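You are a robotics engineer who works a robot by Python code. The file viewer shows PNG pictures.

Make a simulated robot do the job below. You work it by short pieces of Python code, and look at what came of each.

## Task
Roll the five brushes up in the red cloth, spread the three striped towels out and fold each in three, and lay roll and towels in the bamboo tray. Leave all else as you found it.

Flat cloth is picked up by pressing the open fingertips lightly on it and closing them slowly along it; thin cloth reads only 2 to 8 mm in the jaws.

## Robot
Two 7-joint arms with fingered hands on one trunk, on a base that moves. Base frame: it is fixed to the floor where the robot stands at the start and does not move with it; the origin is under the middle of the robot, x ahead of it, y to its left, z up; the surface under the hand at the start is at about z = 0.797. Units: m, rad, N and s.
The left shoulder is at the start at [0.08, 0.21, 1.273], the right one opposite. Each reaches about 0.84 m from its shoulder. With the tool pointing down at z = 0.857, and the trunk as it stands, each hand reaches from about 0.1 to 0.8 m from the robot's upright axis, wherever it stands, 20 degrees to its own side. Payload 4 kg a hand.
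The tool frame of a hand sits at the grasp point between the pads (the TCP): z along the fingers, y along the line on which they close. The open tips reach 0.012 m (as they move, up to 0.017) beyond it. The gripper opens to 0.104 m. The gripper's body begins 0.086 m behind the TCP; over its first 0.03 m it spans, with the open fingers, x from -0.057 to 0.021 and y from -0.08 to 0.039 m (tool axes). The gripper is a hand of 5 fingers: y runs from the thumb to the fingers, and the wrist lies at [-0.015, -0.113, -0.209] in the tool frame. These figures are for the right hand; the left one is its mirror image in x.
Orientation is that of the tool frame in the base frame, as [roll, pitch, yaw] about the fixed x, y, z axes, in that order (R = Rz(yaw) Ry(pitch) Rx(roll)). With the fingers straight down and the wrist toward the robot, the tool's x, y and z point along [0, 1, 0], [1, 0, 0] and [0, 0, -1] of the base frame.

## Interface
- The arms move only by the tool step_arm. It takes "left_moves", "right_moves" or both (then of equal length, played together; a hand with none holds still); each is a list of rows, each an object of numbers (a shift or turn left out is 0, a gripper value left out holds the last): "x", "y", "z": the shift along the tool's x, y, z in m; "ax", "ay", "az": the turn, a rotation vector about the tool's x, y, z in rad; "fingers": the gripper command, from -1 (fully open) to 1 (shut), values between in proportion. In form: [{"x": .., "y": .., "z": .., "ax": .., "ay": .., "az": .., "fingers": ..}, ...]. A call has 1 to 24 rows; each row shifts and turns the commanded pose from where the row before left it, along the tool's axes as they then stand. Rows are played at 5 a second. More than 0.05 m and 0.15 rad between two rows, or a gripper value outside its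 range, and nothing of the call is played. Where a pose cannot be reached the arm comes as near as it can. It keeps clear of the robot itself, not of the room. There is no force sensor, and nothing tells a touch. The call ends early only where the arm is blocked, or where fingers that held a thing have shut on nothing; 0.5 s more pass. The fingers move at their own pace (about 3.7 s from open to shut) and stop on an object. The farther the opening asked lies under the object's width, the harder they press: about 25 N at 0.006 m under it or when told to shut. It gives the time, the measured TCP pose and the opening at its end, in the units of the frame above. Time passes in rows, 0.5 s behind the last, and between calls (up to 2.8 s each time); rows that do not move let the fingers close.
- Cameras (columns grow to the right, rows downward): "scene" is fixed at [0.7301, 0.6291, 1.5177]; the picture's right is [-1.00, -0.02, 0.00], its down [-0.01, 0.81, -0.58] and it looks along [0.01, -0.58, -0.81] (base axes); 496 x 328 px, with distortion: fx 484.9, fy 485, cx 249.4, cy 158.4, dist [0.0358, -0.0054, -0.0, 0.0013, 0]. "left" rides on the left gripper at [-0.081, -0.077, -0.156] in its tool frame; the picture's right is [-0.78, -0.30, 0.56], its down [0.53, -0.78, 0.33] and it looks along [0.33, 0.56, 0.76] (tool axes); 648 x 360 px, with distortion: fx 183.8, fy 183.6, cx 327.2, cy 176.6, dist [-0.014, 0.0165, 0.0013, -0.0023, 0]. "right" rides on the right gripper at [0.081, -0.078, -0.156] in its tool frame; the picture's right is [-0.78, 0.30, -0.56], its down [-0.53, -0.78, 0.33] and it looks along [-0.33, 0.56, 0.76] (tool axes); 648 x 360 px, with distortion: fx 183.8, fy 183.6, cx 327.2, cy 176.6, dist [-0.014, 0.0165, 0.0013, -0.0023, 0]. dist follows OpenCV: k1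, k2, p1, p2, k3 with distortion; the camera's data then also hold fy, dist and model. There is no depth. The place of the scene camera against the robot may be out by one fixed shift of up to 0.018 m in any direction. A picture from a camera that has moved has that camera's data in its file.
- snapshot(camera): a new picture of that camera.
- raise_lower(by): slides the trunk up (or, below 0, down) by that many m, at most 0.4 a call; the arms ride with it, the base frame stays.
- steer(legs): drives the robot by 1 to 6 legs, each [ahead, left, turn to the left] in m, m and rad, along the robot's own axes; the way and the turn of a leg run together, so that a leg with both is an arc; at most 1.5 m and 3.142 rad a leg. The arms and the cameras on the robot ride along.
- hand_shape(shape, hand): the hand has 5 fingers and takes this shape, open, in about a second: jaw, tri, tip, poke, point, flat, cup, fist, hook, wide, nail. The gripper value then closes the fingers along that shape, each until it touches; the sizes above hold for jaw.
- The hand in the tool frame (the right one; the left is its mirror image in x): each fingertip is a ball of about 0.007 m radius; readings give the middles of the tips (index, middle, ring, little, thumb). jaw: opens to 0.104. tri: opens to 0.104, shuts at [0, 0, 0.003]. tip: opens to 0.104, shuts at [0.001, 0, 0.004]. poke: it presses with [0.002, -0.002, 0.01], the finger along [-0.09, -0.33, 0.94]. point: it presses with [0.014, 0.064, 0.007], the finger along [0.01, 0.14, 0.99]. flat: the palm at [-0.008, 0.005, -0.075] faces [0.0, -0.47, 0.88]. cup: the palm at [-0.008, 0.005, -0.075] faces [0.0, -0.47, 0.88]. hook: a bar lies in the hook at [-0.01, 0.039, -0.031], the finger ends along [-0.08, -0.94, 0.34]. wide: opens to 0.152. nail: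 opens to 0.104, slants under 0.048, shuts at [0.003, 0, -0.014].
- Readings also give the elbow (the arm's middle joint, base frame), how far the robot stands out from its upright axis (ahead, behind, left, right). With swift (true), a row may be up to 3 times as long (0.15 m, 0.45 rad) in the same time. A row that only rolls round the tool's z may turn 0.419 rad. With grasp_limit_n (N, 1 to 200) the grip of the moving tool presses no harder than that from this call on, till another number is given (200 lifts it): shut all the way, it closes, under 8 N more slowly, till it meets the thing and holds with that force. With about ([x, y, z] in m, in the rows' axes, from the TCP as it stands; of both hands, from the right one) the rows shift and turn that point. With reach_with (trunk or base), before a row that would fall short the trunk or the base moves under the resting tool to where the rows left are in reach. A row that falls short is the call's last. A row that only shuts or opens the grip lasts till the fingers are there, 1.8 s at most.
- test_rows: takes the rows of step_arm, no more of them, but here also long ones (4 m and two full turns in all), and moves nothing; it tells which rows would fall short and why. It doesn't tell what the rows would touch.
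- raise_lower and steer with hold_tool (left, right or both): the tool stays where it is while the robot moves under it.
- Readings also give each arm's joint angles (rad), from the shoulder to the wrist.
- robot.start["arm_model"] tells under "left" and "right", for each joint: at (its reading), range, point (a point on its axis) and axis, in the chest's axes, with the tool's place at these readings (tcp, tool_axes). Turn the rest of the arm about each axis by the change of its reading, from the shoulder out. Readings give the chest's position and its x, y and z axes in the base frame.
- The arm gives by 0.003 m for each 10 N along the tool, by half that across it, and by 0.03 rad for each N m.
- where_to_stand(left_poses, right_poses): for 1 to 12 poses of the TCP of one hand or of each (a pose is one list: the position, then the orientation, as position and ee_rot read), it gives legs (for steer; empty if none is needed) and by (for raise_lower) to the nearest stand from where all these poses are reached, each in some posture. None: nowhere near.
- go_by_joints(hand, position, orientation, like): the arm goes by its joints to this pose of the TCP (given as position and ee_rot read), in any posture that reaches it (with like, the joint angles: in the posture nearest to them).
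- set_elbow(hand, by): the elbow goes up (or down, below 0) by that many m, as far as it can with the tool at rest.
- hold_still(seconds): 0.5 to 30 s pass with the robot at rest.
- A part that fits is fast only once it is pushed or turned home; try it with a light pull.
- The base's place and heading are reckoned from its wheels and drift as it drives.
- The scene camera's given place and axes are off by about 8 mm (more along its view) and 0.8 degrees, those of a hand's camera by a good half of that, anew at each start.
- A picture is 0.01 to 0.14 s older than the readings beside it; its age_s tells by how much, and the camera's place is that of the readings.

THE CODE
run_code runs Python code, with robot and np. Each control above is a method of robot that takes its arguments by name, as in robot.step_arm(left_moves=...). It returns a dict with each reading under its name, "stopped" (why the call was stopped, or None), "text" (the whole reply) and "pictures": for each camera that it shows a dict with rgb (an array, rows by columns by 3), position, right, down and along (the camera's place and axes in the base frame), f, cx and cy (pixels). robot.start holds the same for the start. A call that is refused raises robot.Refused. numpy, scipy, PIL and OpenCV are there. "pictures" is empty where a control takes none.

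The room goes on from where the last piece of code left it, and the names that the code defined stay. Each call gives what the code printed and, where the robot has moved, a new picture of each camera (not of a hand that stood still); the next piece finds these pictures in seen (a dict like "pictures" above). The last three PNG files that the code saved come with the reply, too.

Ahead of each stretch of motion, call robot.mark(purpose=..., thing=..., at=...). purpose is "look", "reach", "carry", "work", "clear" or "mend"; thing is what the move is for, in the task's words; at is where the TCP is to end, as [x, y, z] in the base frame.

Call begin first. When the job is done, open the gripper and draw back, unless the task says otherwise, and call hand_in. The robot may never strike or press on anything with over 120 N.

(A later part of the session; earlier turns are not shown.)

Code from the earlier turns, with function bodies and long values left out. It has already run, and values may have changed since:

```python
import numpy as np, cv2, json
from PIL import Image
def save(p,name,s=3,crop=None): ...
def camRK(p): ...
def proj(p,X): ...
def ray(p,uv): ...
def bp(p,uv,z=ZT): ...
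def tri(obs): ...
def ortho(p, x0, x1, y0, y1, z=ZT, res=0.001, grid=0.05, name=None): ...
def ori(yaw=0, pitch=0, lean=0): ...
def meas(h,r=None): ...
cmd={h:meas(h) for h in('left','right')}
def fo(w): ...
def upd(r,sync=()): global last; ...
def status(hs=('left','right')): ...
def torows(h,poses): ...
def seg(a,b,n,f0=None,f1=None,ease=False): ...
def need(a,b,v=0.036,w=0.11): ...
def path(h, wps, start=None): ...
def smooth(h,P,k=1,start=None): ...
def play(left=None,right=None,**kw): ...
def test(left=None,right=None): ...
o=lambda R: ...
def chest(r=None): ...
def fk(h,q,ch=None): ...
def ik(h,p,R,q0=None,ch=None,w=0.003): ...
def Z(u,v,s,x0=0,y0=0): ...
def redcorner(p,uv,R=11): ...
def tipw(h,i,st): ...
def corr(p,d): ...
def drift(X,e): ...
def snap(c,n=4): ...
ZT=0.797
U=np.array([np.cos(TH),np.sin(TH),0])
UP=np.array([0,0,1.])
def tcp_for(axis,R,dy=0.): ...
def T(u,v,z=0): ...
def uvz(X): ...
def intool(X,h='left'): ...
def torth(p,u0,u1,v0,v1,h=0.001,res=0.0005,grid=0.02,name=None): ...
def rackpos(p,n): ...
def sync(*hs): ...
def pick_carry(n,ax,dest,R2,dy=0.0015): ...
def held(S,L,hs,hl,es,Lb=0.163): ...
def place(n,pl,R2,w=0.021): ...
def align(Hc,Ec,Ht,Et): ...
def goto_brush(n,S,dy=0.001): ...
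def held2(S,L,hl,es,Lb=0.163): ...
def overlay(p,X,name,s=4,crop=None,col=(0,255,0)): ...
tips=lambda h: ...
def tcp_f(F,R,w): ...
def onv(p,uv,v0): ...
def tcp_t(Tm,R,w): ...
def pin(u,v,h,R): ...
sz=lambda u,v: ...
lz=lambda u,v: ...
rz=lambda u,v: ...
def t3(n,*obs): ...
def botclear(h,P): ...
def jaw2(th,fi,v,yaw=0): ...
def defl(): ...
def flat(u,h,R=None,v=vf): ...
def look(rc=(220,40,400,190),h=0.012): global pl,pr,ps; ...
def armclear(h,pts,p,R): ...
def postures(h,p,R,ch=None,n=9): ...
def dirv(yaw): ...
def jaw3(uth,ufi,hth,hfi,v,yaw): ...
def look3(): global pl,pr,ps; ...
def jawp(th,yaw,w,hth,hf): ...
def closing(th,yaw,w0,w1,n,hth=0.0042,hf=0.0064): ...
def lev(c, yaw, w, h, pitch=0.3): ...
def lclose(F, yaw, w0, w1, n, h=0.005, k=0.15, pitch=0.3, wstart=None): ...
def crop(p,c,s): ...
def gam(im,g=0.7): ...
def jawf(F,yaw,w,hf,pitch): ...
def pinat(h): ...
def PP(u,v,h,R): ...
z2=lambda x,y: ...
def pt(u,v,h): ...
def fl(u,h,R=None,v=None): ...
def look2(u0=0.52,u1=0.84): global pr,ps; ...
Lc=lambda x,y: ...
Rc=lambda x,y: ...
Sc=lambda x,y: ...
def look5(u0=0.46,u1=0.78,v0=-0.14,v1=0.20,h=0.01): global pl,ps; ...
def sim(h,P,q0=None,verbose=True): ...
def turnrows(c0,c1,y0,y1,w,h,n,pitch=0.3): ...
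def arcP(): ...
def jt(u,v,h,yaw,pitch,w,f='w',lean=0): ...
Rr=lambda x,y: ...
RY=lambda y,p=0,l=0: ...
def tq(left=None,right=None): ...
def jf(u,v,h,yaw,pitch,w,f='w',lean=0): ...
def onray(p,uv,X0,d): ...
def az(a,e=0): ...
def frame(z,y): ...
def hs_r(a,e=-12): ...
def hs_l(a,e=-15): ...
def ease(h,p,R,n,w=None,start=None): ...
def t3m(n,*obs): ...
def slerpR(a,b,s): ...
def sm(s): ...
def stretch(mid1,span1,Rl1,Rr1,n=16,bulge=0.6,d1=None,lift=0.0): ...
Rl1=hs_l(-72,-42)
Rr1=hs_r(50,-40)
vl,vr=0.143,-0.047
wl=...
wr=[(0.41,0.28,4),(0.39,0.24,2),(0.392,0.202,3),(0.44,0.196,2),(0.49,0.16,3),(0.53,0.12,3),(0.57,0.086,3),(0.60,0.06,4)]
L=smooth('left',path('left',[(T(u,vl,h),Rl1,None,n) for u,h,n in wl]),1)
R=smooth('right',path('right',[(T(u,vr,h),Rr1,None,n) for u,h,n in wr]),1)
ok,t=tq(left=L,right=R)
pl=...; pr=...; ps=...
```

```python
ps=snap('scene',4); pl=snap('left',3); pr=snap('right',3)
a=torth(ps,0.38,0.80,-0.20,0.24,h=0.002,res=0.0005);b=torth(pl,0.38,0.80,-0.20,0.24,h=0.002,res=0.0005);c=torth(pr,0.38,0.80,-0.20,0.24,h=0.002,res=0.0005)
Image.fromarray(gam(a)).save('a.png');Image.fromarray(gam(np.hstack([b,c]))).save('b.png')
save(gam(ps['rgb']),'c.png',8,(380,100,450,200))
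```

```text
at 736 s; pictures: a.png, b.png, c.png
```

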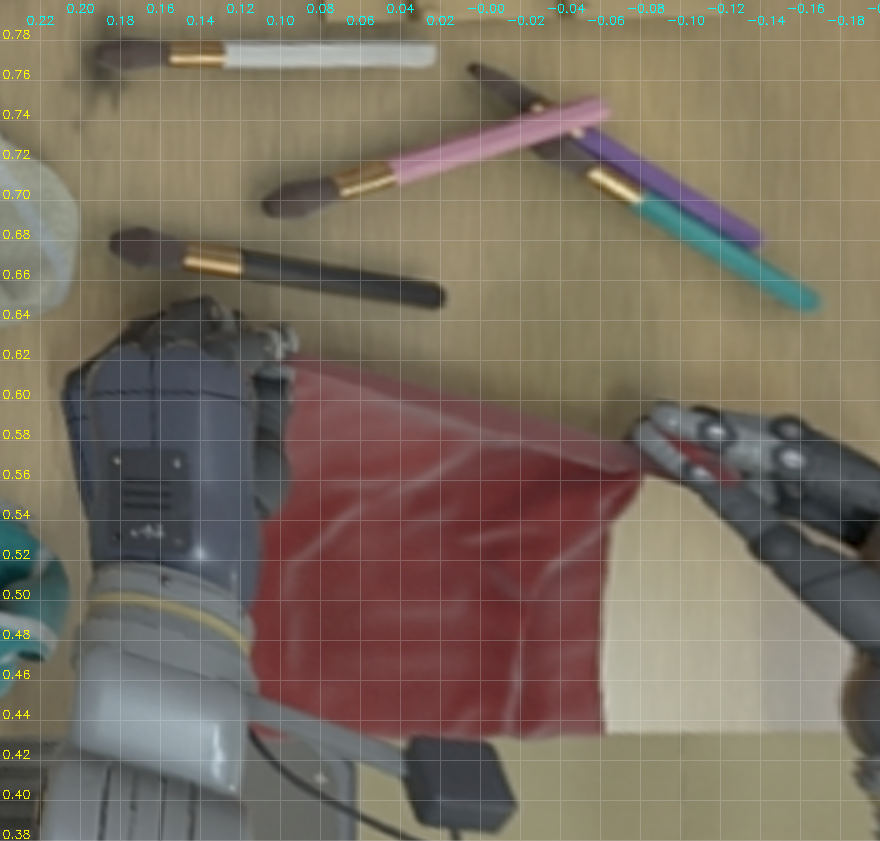

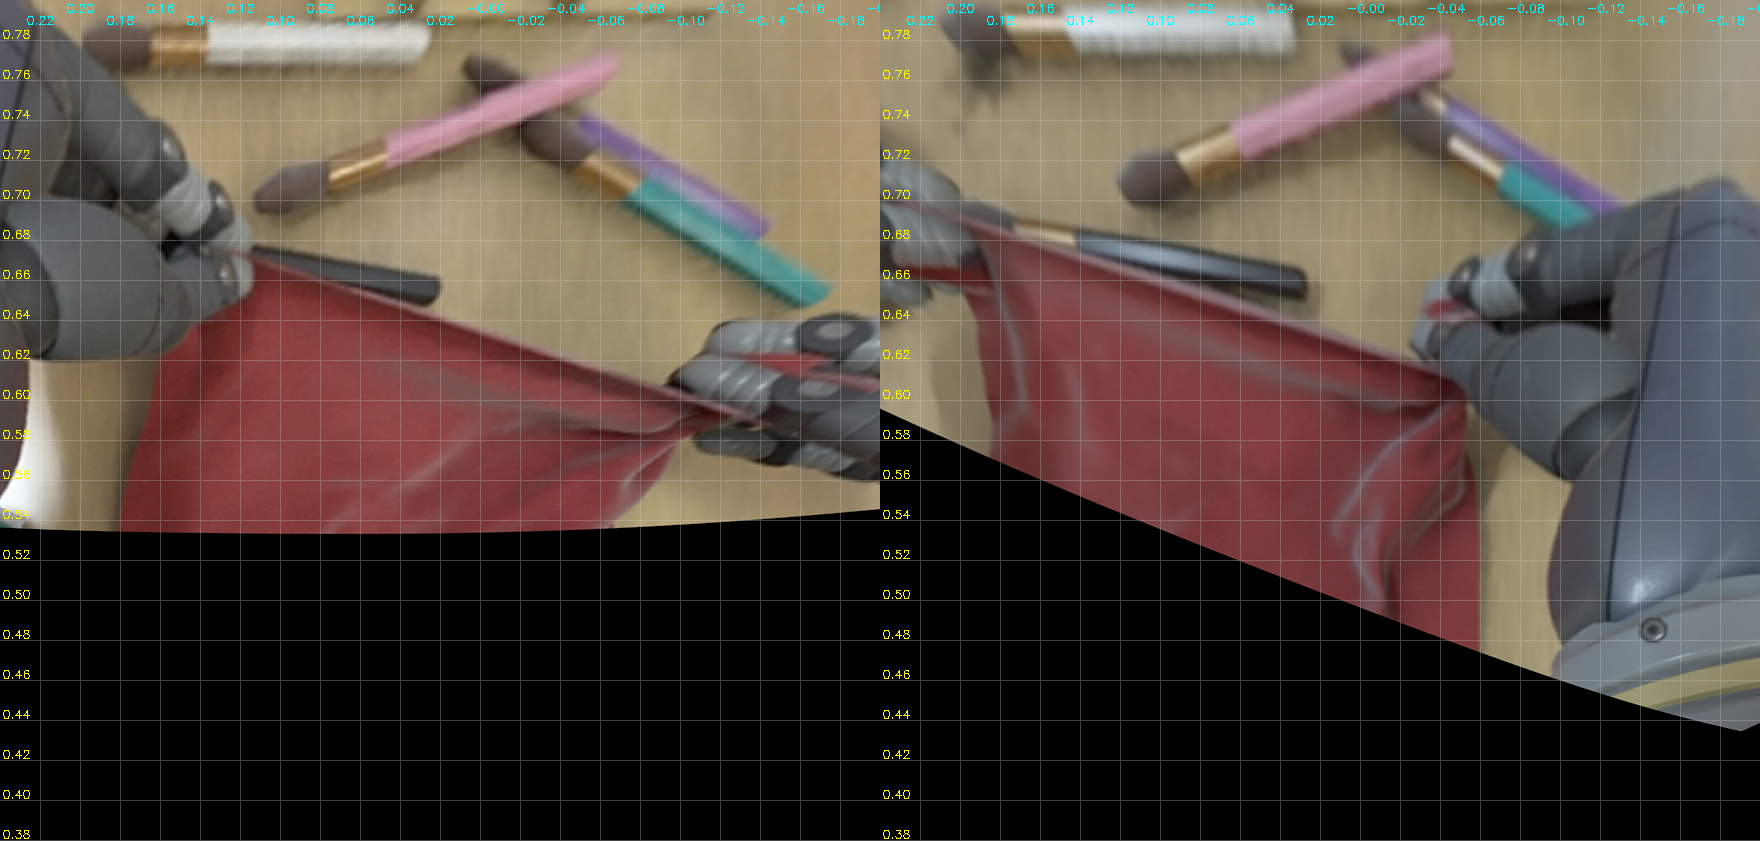

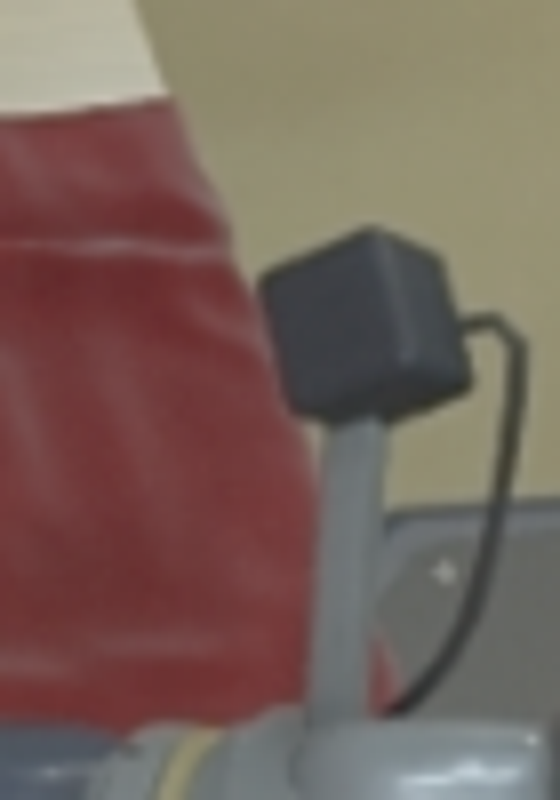

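```python
Rl2=RY(-8,30,-22);Rr2=RY(-4,30,22)
print(uvz(Rl2[:,2]+UP*ZT).round(2),uvz(Rr2[:,2]+UP*ZT).round(2))
L=path('left',[(T(0.638,0.143,0.04),slerpR(Rl1,Rl2,0.55),None,4),(T(0.622,0.143,0.022),Rl2,None,4)])
R=path('right',[(T(0.615,-0.046,0.04),slerpR(Rr1,Rr2,0.55),None,4),(T(0.612,-0.046,0.022),Rr2,None,4)])
L=smooth('left',L);R=smooth('right',R)
ok,t=tq(left=L,right=R);print(ok,t);sim('right',R)
for h,P in(('left',L),('right',R)):
    sg=1 if h=='right' else -1
    print([round(min((p+Rm@np.array([sg*x,y,z]))[2]-ZT-0.007 for x,y,z in([0.006,0.007,0.004],[-0.011,0.007,0.004],[-0.027,0.008,0],[-0.042,0.01,-0.012],[0,-0.008,0.003])),3) for p,Rm,_ in P])
if ok:
    robot.mark(purpose='carry',thing='red cloth',at=list(map(float,L[-1][0])))
    r=play(left=L,right=R)
    status(['left','right'])
    ps=snap('scene',2); pl=snap('left',2); pr=snap('right',2)
    save(gam(ps['rgb']),'a.png',4,(220,0,496,260)); save(gam(pl['rgb'],0.6),'b.png',2);save(gam(pr['rgb'],0.6),'c.png',2)
```

```text
[ 0.41 -0.44 -0.8 ] [ 0.49  0.34 -0.8 ]
True every row is in reach
err 0.0000 bottle 0.070 margin 0.82 elbow_h 0.08 q [-0.85  0.21  0.51  1.49 -0.3  -0.46  0.56]
[np.float64(0.029), np.float64(0.026), np.float64(0.024), np.float64(0.021), np.float64(0.018), np.float64(0.015), np.float64(0.013), np.float64(0.009)]
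[np.float64(0.026), np.float64(0.024), np.float64(0.022), np.float64(0.02), np.float64(0.017), np.float64(0.015), np.float64(0.013), np.float64(0.009)]
left p [0.6048 0.2131 0.8204] err mm [3.  0.6 1.4] rot [-0.1 -0.  -0.2] open 0.0 elbow [0.119, 0.261, 0.887] q [1.0, 0.365, -0.946, 1.428, 1.171, -0.668, -0.597]
right p [0.6119 0.0258 0.82  ] err mm [-1.4  2.2  1. ] rot [0.2 0.2 0.1] open 0.0 elbow [0.157, -0.207, 0.874] q [-0.855, 0.206, 0.503, 1.504, -0.305, -0.471, 0.574]
t 740.7 stopped None chest [0.0386, -0.0492, 1.1708]
at 741 s; pictures: scene, right, left, a.png, b.png, c.png
```

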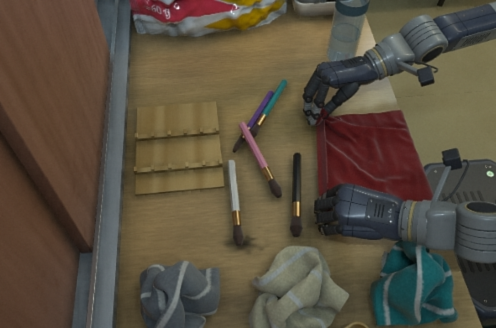

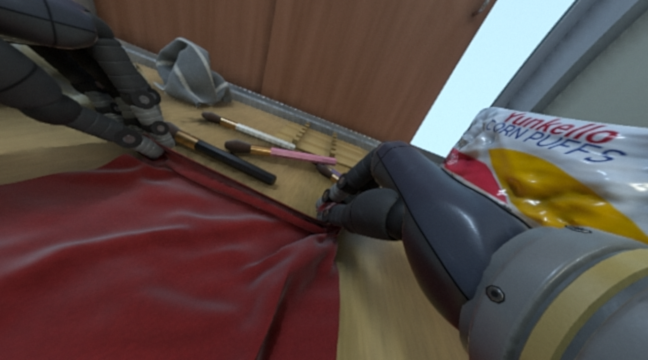

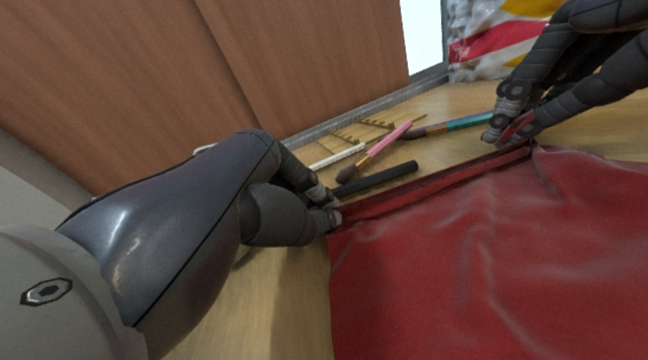

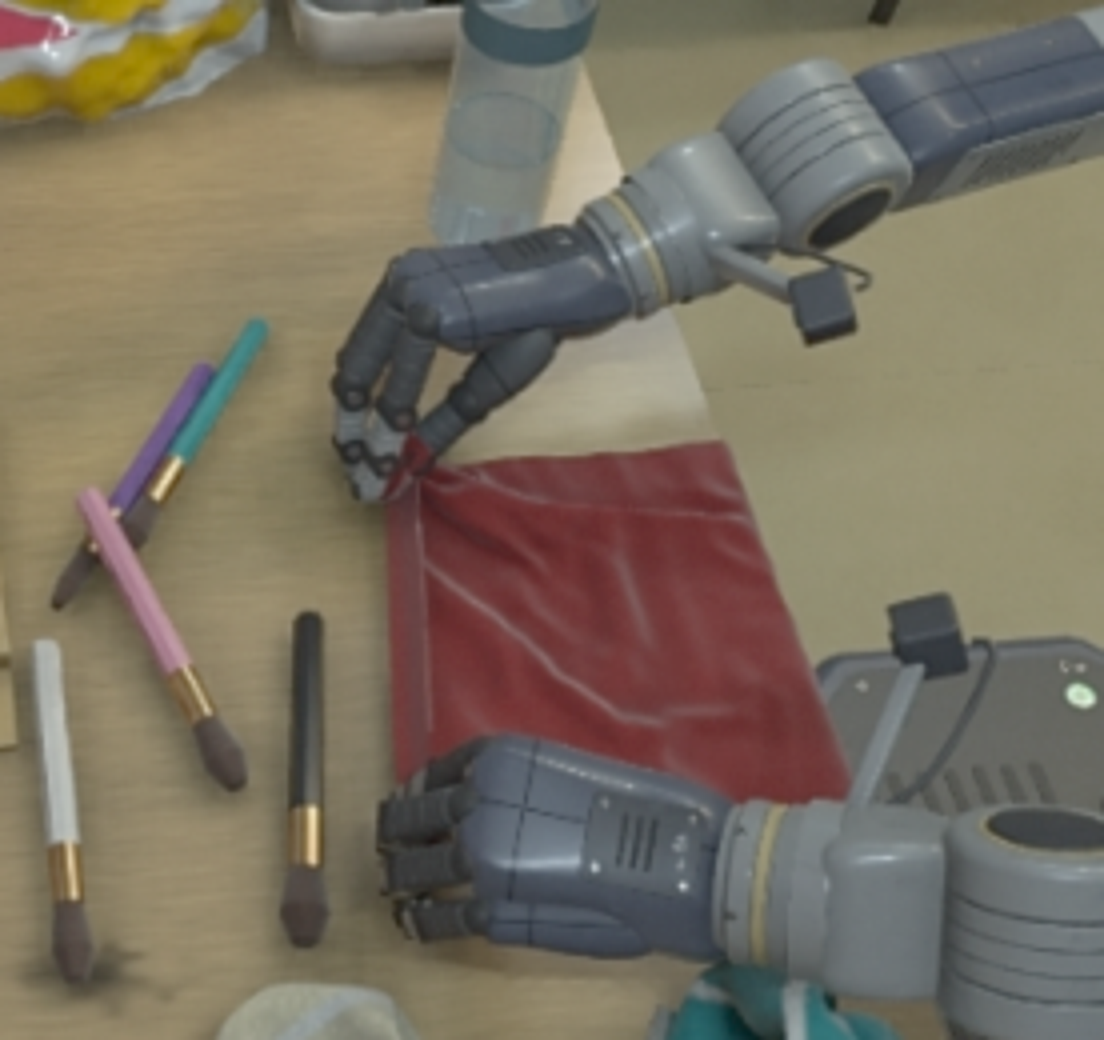

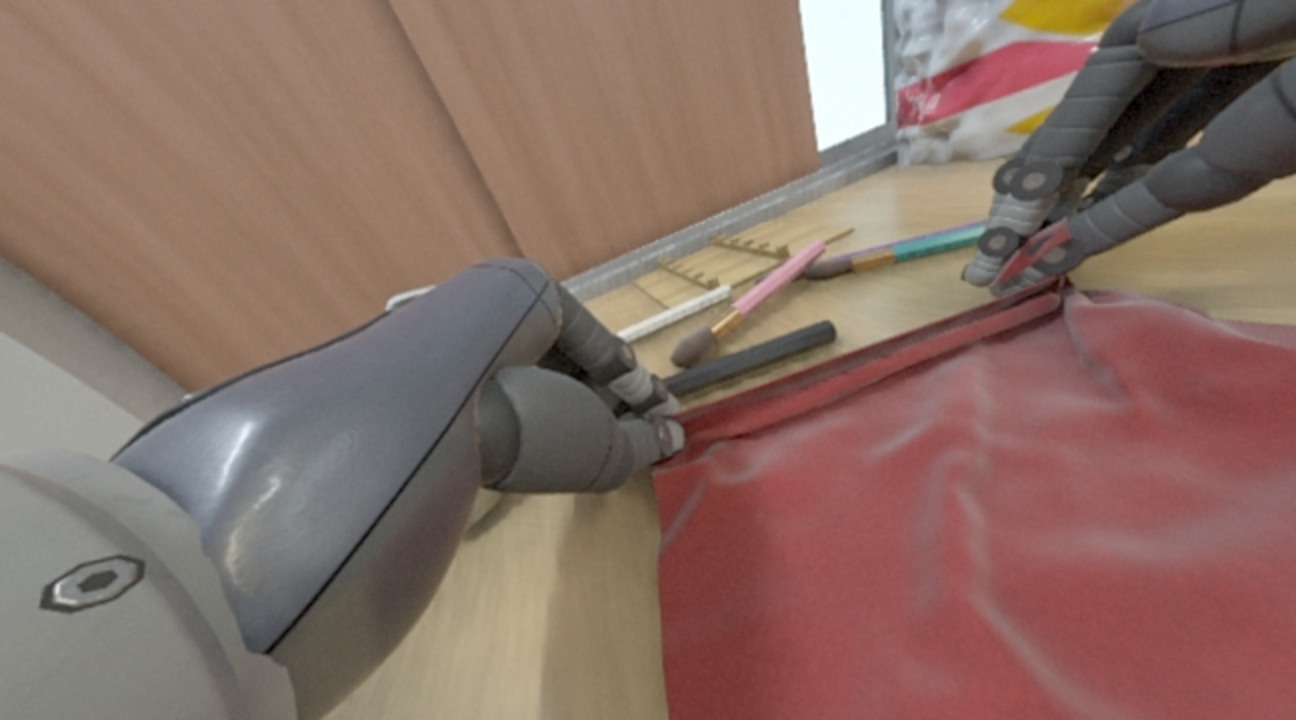

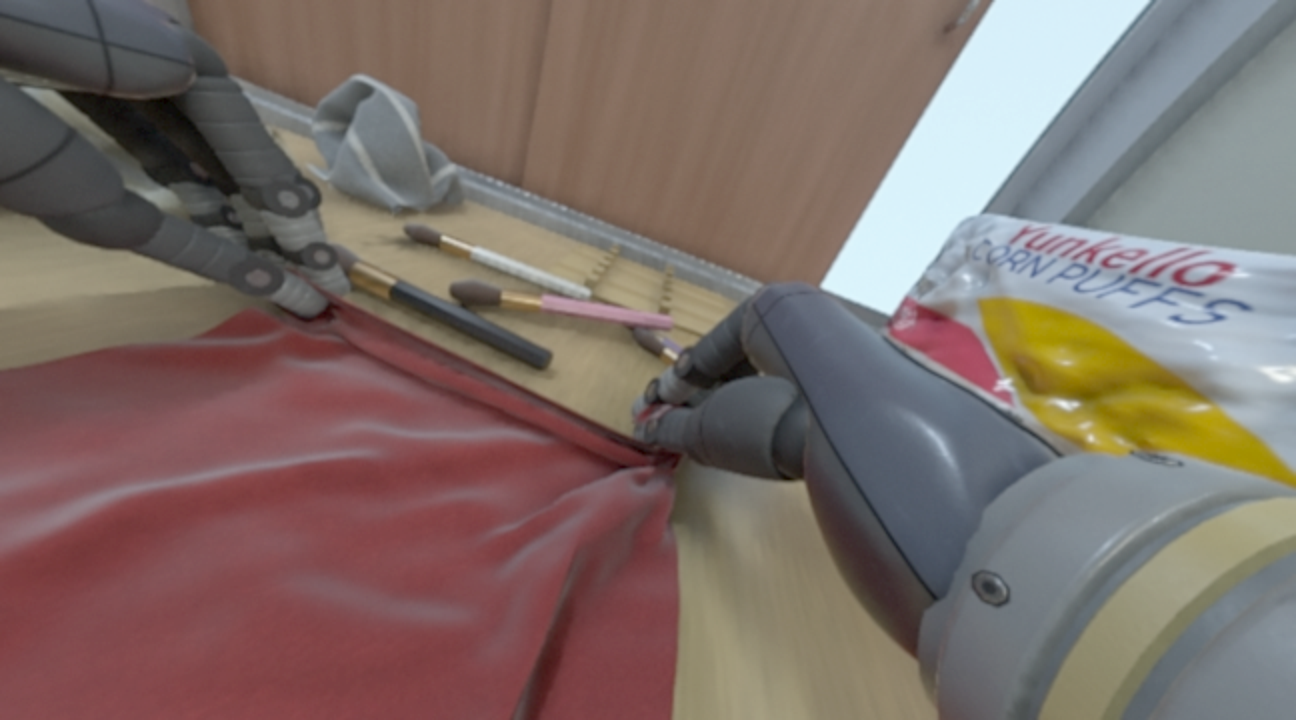

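```python
PS_B=ps
pl0,pr0=cmd['left'][0],cmd['right'][0]
L=[(pl0+UP*0.004,Rl2,fo(0.03)),(pl0+UP*0.007,Rl2,fo(0.03)),(pl0+UP*0.009,Rl2,None),(pl0+UP*0.010,Rl2,None),(pl0+UP*0.011,Rl2,None),(pl0+UP*0.012,Rl2,None)]
R=[(pr0+UP*0.004,Rr2,fo(0.04)),(pr0+UP*0.007,Rr2,fo(0.04)),(pr0+UP*0.009,Rr2,None),(pr0+UP*0.010,Rr2,None),(pr0+UP*0.011,Rr2,None),(pr0+UP*0.012,Rr2,None)]
L+=smooth('left',path('left',[(T(0.618,0.148,0.06),Rl2,None,2),(T(0.635,0.135,0.095),RY(-9,12,-8),0.032,4)],start=L[-1][:2]),start=L[-1][:2])
R+=smooth('right',path('right',[(T(0.606,-0.056,0.065),Rr2,None,2),(T(0.54,-0.08,0.095),RY(5,20,12),None,3),(T(0.47,-0.11,0.11),RY(18,12,4),None,3),(T(0.40,-0.16,0.115),RY(32,5),None,4)],start=R[-1][:2]),start=R[-1][:2])
ok,t=tq(left=L,right=R);print(ok,t);sim('right',R)
if ok:
    robot.mark(purpose='clear',thing='red cloth',at=list(map(float,L[-1][0])))
    r=play(left=L,right=R)
    status(['left','right'])
    ps=snap('scene',4); pl=snap('left',3)
    a=torth(ps,0.38,0.80,-0.20,0.24,h=0.002,res=0.0005);b=torth(pl,0.38,0.80,-0.20,0.24,h=0.002,res=0.0005)
    Image.fromarray(gam(np.hstack([a,b]))).save('a.png');save(gam(pl['rgb'],0.6),'b.png',2)
```

```text
True every row is in reach
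err 0.0000 bottle 0.063 margin 0.22 elbow_h 0.07 q [-0.65  0.1   0.55  2.34  0.26 -1.75 -0.34]
left p [0.6183 0.2086 0.8943] err mm [2.7 2.6 2.3] rot [-0.3 -0.2 -0.2] open 0.0318 elbow [0.202, 0.323, 0.938] q [0.75, 0.724, -0.934, 1.571, 0.613, -1.103, 0.188]
right p [ 0.4151 -0.1136  0.9122] err mm [-0.4  0.1  0.2] rot [-0.1 -0.1 -0. ] open 0.0396 elbow [0.141, -0.236, 0.87] q [-0.604, 0.091, 0.508, 2.354, 0.271, -1.752, -0.33]
t 748.5 stopped None chest [0.0385, -0.0495, 1.1707]
at 748 s; pictures: scene, right, left, a.png, b.png
```

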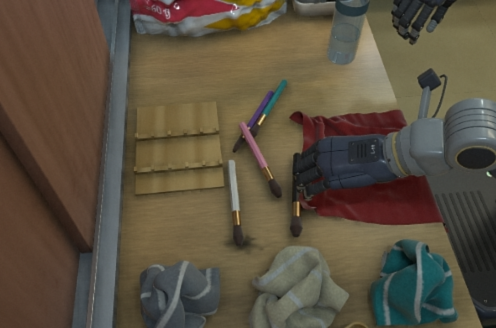

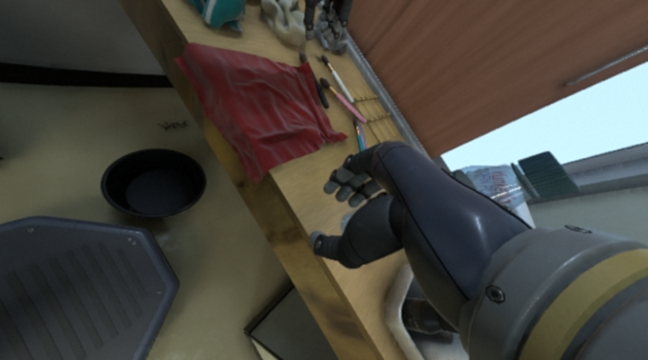

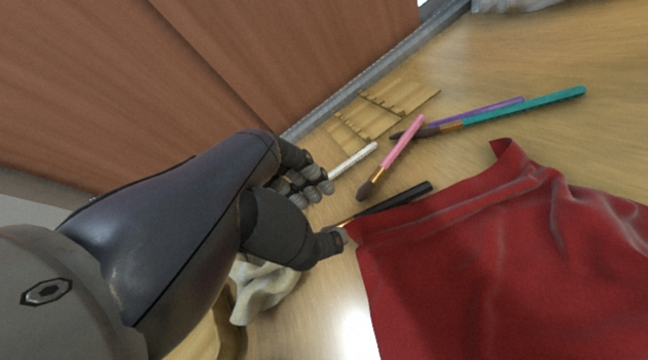

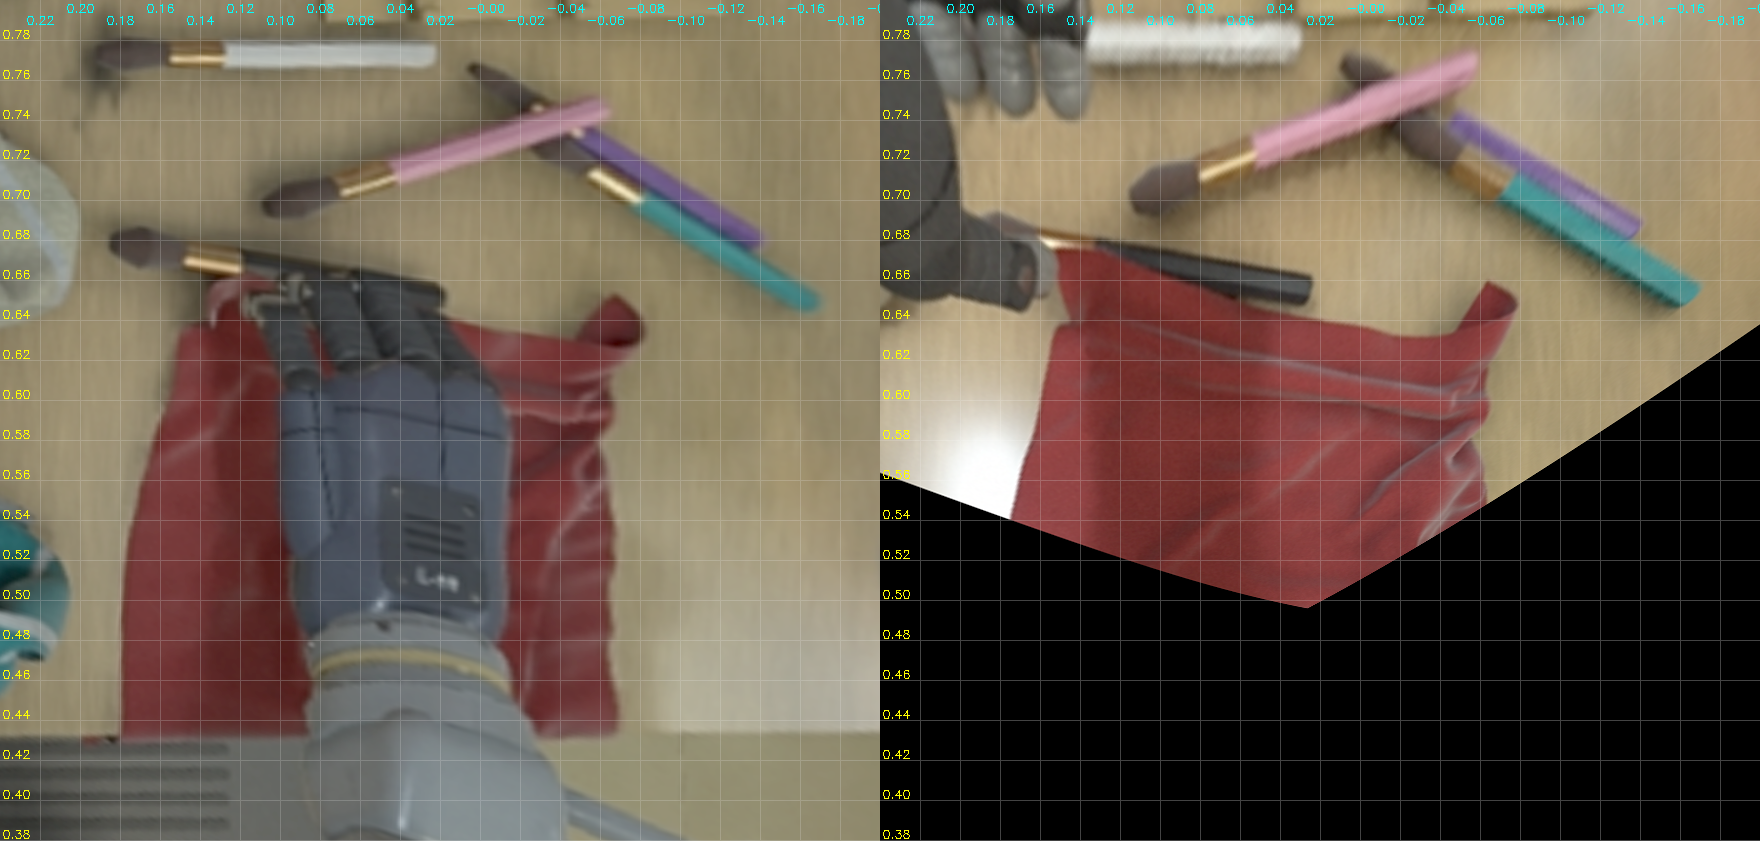

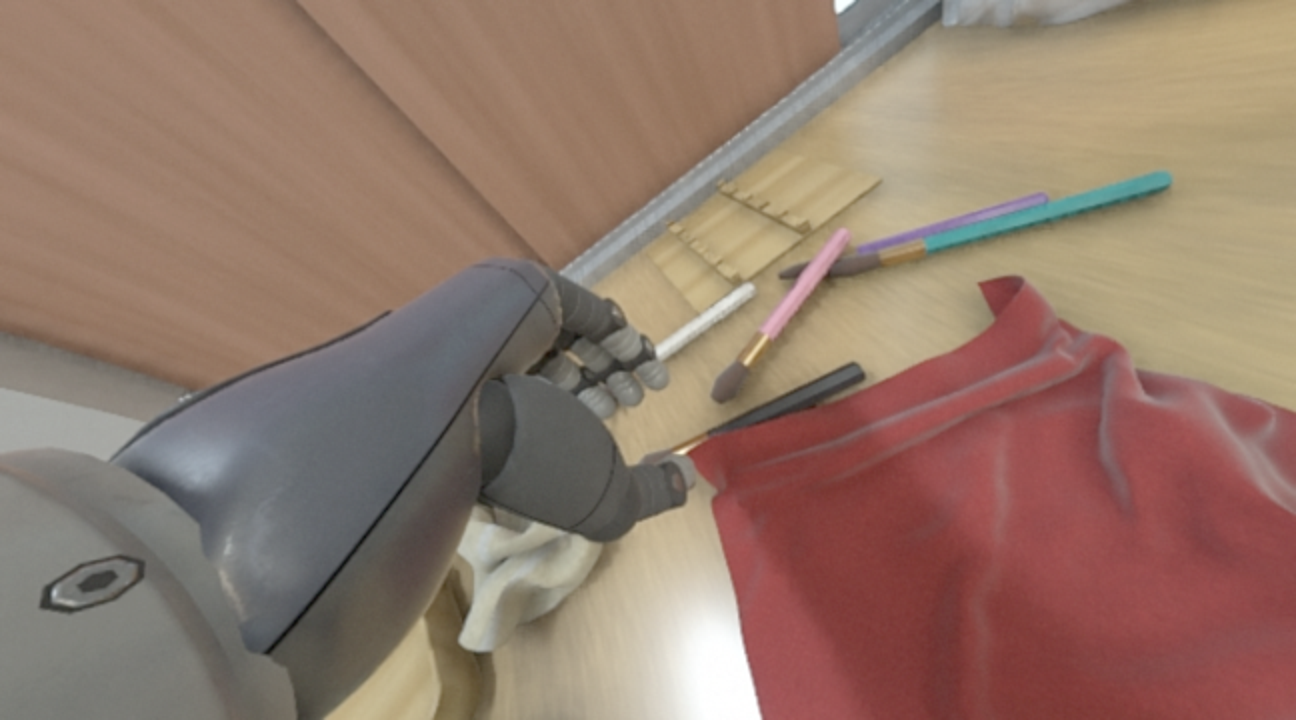

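```python
pr=snap('right',4)
save(gam(ps['rgb']),'a.png',7,(215,70,335,250)); save(gam(pl['rgb'],0.6),'b.png',5,(315,70,600,260));save(gam(pr['rgb'],0.6),'c.png',6,(160,20,390,200))
```

```text
at 748 s; pictures: a.png, b.png, c.png
```

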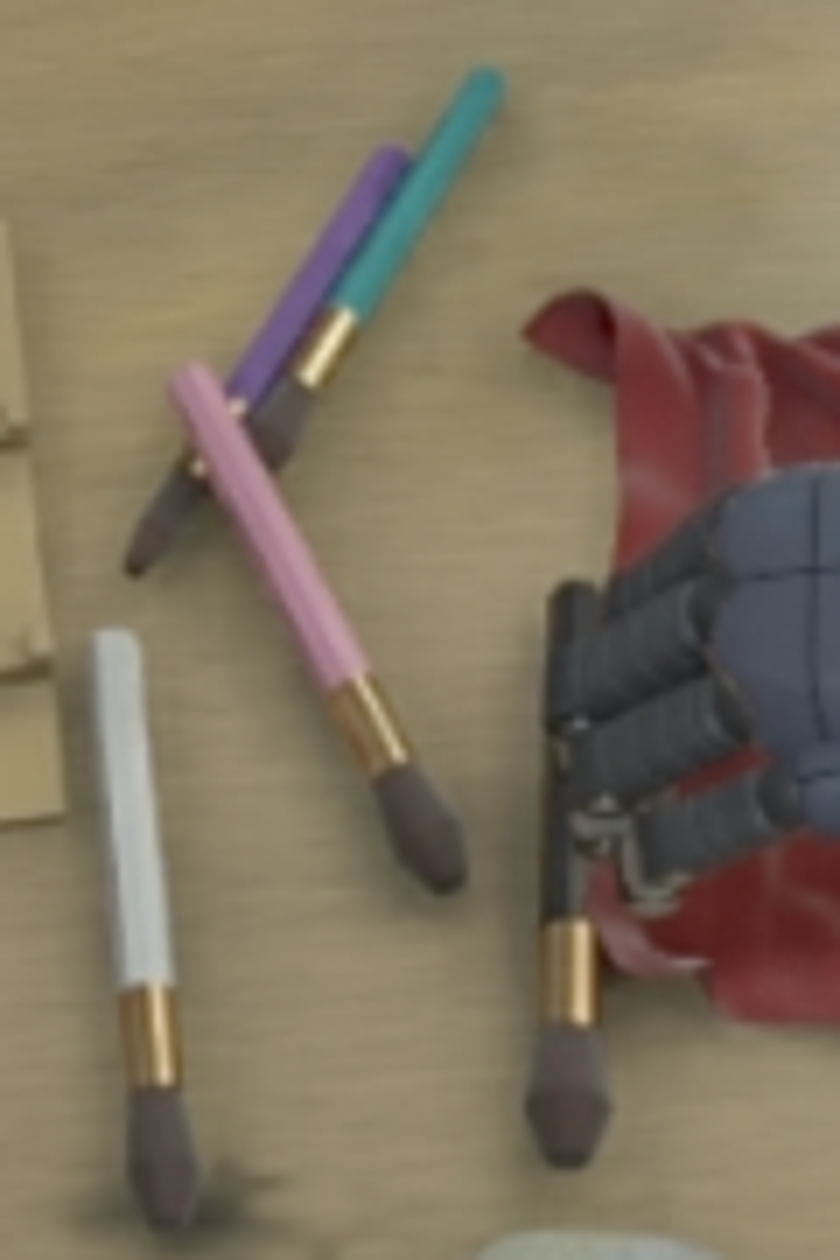

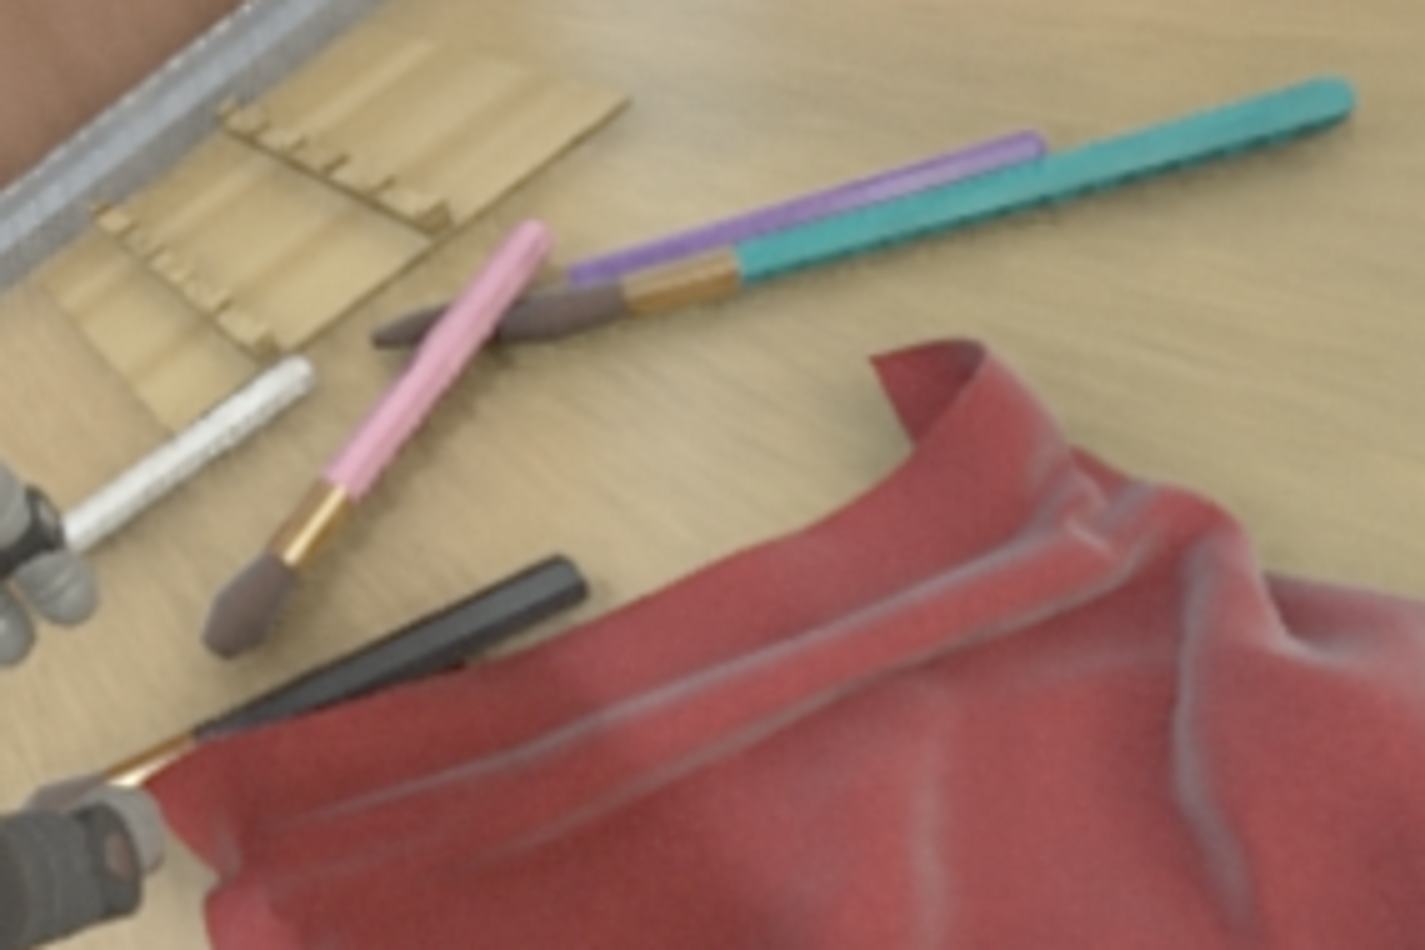

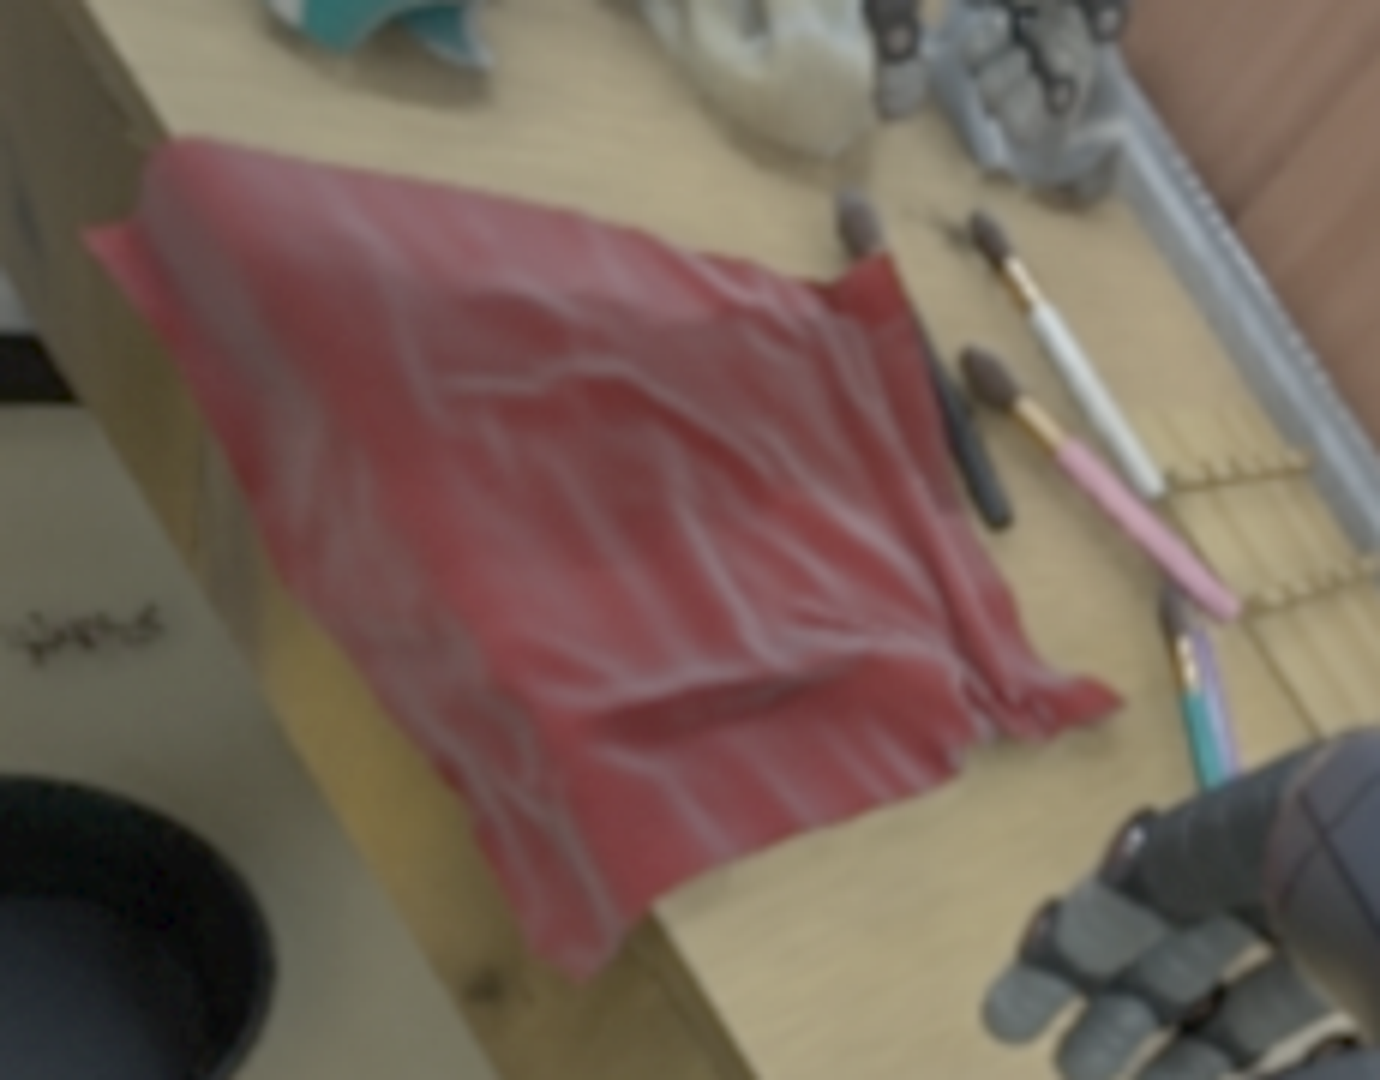

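```python
def cp(X,Y,s,c): return (c[0]+X/s-0.5,c[1]+Y/s-0.5)
S_=lambda X,Y:(ps,cp(X,Y,7,(215,70)));L_=lambda X,Y:(pl,cp(X,Y,5,(315,70)));R_=lambda X,Y:(pr,cp(X,Y,6,(160,20)))
BRU={}
BRU['pink']=[t3m('pink tail',S_(190,378),L_(540,230),R_(1230,612)),t3m('pink j',S_(346,682),L_(343,487),R_(1062,448)),t3m('pink tip',S_(447,882),L_(218,648),R_(968,352))]
BRU['white']=[t3m('white tail',S_(114,636),L_(305,369),R_(1158,492)),t3m('white j',S_(147,985),R_(1037,310)),t3m('white tip',S_(172,1225),R_(980,215))]
BRU['black']=[t3m('black tail',S_(573,588),L_(575,575),R_(1000,522)),t3m('black j',S_(570,920),L_(197,745)),t3m('black tip',S_(567,1160),R_(848,195))]
BRU['teal']=[t3m('teal tail',S_(489,76),L_(1345,95)),t3m('teal j',S_(343,315),L_(738,264),R_(1192,692))]
BRU['purple']=[t3m('purple tail',S_(396,152),L_(1040,142)),t3m('purple j',S_(235,402),L_(570,275)),t3m('purple tip',S_(133,572),L_(376,340))]
t3m('FR tip',S_(520,332),L_(868,357),R_(1125,705));t3m('FR curl',S_(590,290),L_(982,345))
t3m('FL tip',L_(145,787),R_(887,255))
def onplane_u(p,uv,u):
    c,v=ray(p,uv);v=v[0];return uvz(c+v*(u-c@U)/(v@U)).round(3)
for q in [(82,235),(260,540),(375,690),(475,835),(525,950),(582,980)]: print(q,onplane_u(*R_(*q),0.427),onplane_u(*R_(*q),0.415))
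for k in('white','black'):
    print(k,[uvz(bp(ps,S_(*q)[1],ZT+0.0075)).round(4) for q in ({'white':[(114,636),(147,985),(172,1225)],'black':[(573,588),(570,920),(567,1160)]}[k])])
```

```text
pink tail [ 0.746 -0.042  0.022] [1.2 0.8 1. ]
pink j [0.714 0.055 0.015] [3.  1.3 2.6]
pink tip [0.696 0.112 0.01 ] [2.1 2.2 0.9]
white tail [0.773 0.032 0.01 ] [2.  2.5 0.8]
white j [0.771 0.137 0.012] [3.5 3.5]
white tip [0.772 0.196 0.011] [0.3 0.3]
black tail [0.652 0.027 0.009] [2.9 1.1 1.8]
black j [0.669 0.129 0.016] [2.7 2.7]
black tip [0.68  0.19  0.014] [1.7 1.7]
teal tail [ 0.649 -0.161  0.006] [0.6 0.6]
teal j [ 0.702 -0.068  0.011] [2.7 1.4 1.4]
purple tail [ 0.68  -0.132  0.009] [0.5 0.5]
purple j [ 0.735 -0.043  0.01 ] [1. 1.]
purple tip [0.766 0.008 0.006] [1.1 1.1]
FR tip [ 0.656 -0.061  0.009] [1.7 2.1 0.8]
FR curl [ 0.636 -0.063  0.022] [1. 1.]
FL tip [0.66  0.147 0.024] [0.7 0.7]
(82, 235) [ 0.427  0.236 -0.083] [ 0.415  0.205 -0.054]
(260, 540) [ 0.427  0.12  -0.088] [ 0.415  0.099 -0.059]
(375, 690) [ 0.427  0.05  -0.072] [ 0.415  0.035 -0.044]
(475, 835) [ 0.427 -0.009 -0.063] [ 0.415 -0.02  -0.037]
(525, 950) [ 0.427 -0.046 -0.074] [ 0.415 -0.053 -0.047]
(582, 980) [ 0.427 -0.067 -0.051] [ 0.415 -0.073 -0.025]
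white [array([0.7733, 0.0283, 0.0075]), array([0.7731, 0.131 , 0.0075]), array([0.7725, 0.1938, 0.0075])]
black [array([0.6532, 0.0236, 0.0075]), array([0.6692, 0.1222, 0.0075]), array([0.6798, 0.1858, 0.0075])]
at 748 s; pictures: none, as the robot has not moved
```

```python
EL=T(0.0028,0.0012,0.0)-T(0,0,0)
def LV(u,v,h,yaw,pitch=0.3):
    R=RY(yaw,pitch);return T(u,v,h)-R@np.array([0,0,0.0038])-EL,R
def pickrows(u,v,h,yaw,w=0.030,via=None,hov=0.04):
    p,R=LV(u,v,h,yaw)
    P=path('left',(via or [])+[(p+UP*hov,R,w,None),(p+UP*0.012,R,w,2),(p,R,w,2)])
    return smooth('left',P,1),p,R
P,p,R=pickrows(0.7205,0.037,0.0135,18)
ok,t=tq(left=P);print(ok,t,len(P))
if ok:
    robot.mark(purpose='reach',thing='pink brush',at=list(map(float,p)))
    r=play(left=P+[(p,R,1.0)],grasp_limit_n=8)
    status(['left']);print(uvz(meas('left')[0]))
    pl=snap('left',2);save(gam(pl['rgb'],0.6),'b.png',4,(200,110,520,320))
```

```text
True every row is in reach 9
left p [0.7128 0.119  0.8185] err mm [3.8 2.2 4.2] rot [-0.2 -0.5 -0.3] open 0.006 elbow [0.334, 0.2249, 1.002] q [0.054, 1.018, -0.894, 0.826, 0.204, -1.192, 0.967]
t 752.5 stopped None chest [0.0389, -0.0501, 1.1703]
[0.7217 0.0375 0.0215]
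at 752 s; pictures: scene, left, b.png
```

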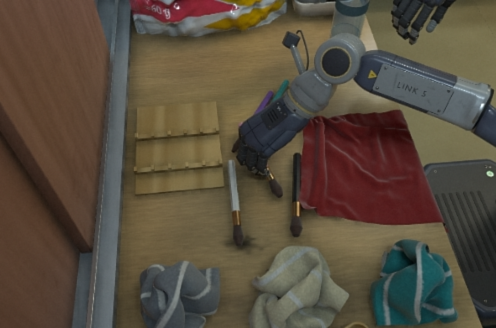

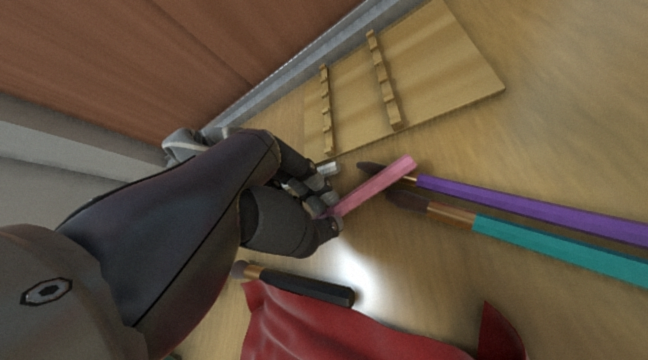

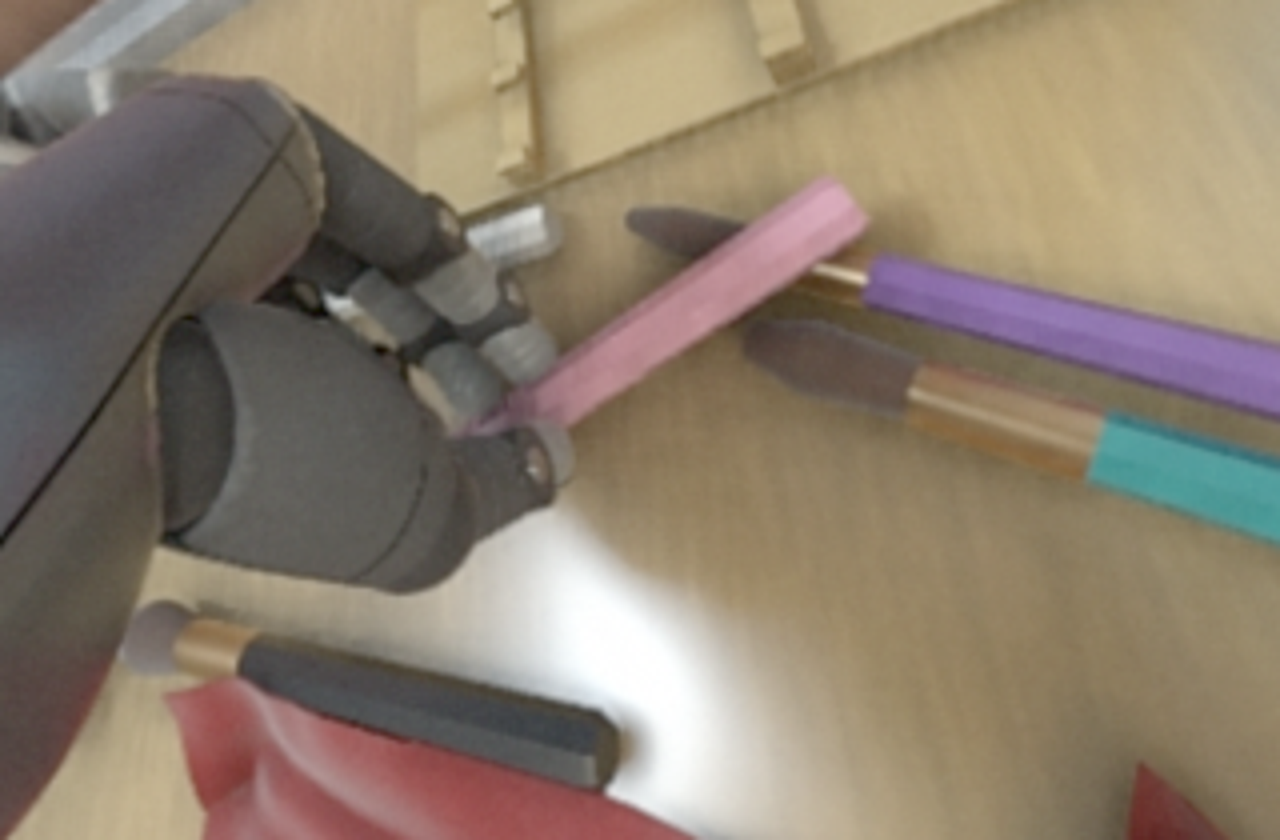

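```python
p2=p-UP*0.0052
robot.mark(purpose='mend',thing='pink brush',at=list(map(float,p2)))
r=play(left=[(p,R,fo(0.024)),(p-UP*0.003,R,None),(p2,R,None),(p2,R,None),(p2,R,1.0)],grasp_limit_n=8)
status(['left']);print(uvz(meas('left')[0]))
pl=snap('left',2);save(gam(pl['rgb'],0.6),'b.png',4,(200,110,520,320))
```

```text
left p [0.712  0.1203 0.8123] err mm [3.  3.5 3.2] rot [-0.1 -0.5 -0.3] open 0.0081 elbow [0.332, 0.225, 1.0] q [0.056, 1.009, -0.895, 0.82, 0.199, -1.182, 0.97]
t 756.2 stopped None chest [0.0392, -0.05, 1.1703]
[0.721  0.0389 0.0153]
at 756 s; pictures: scene, left, b.png
```

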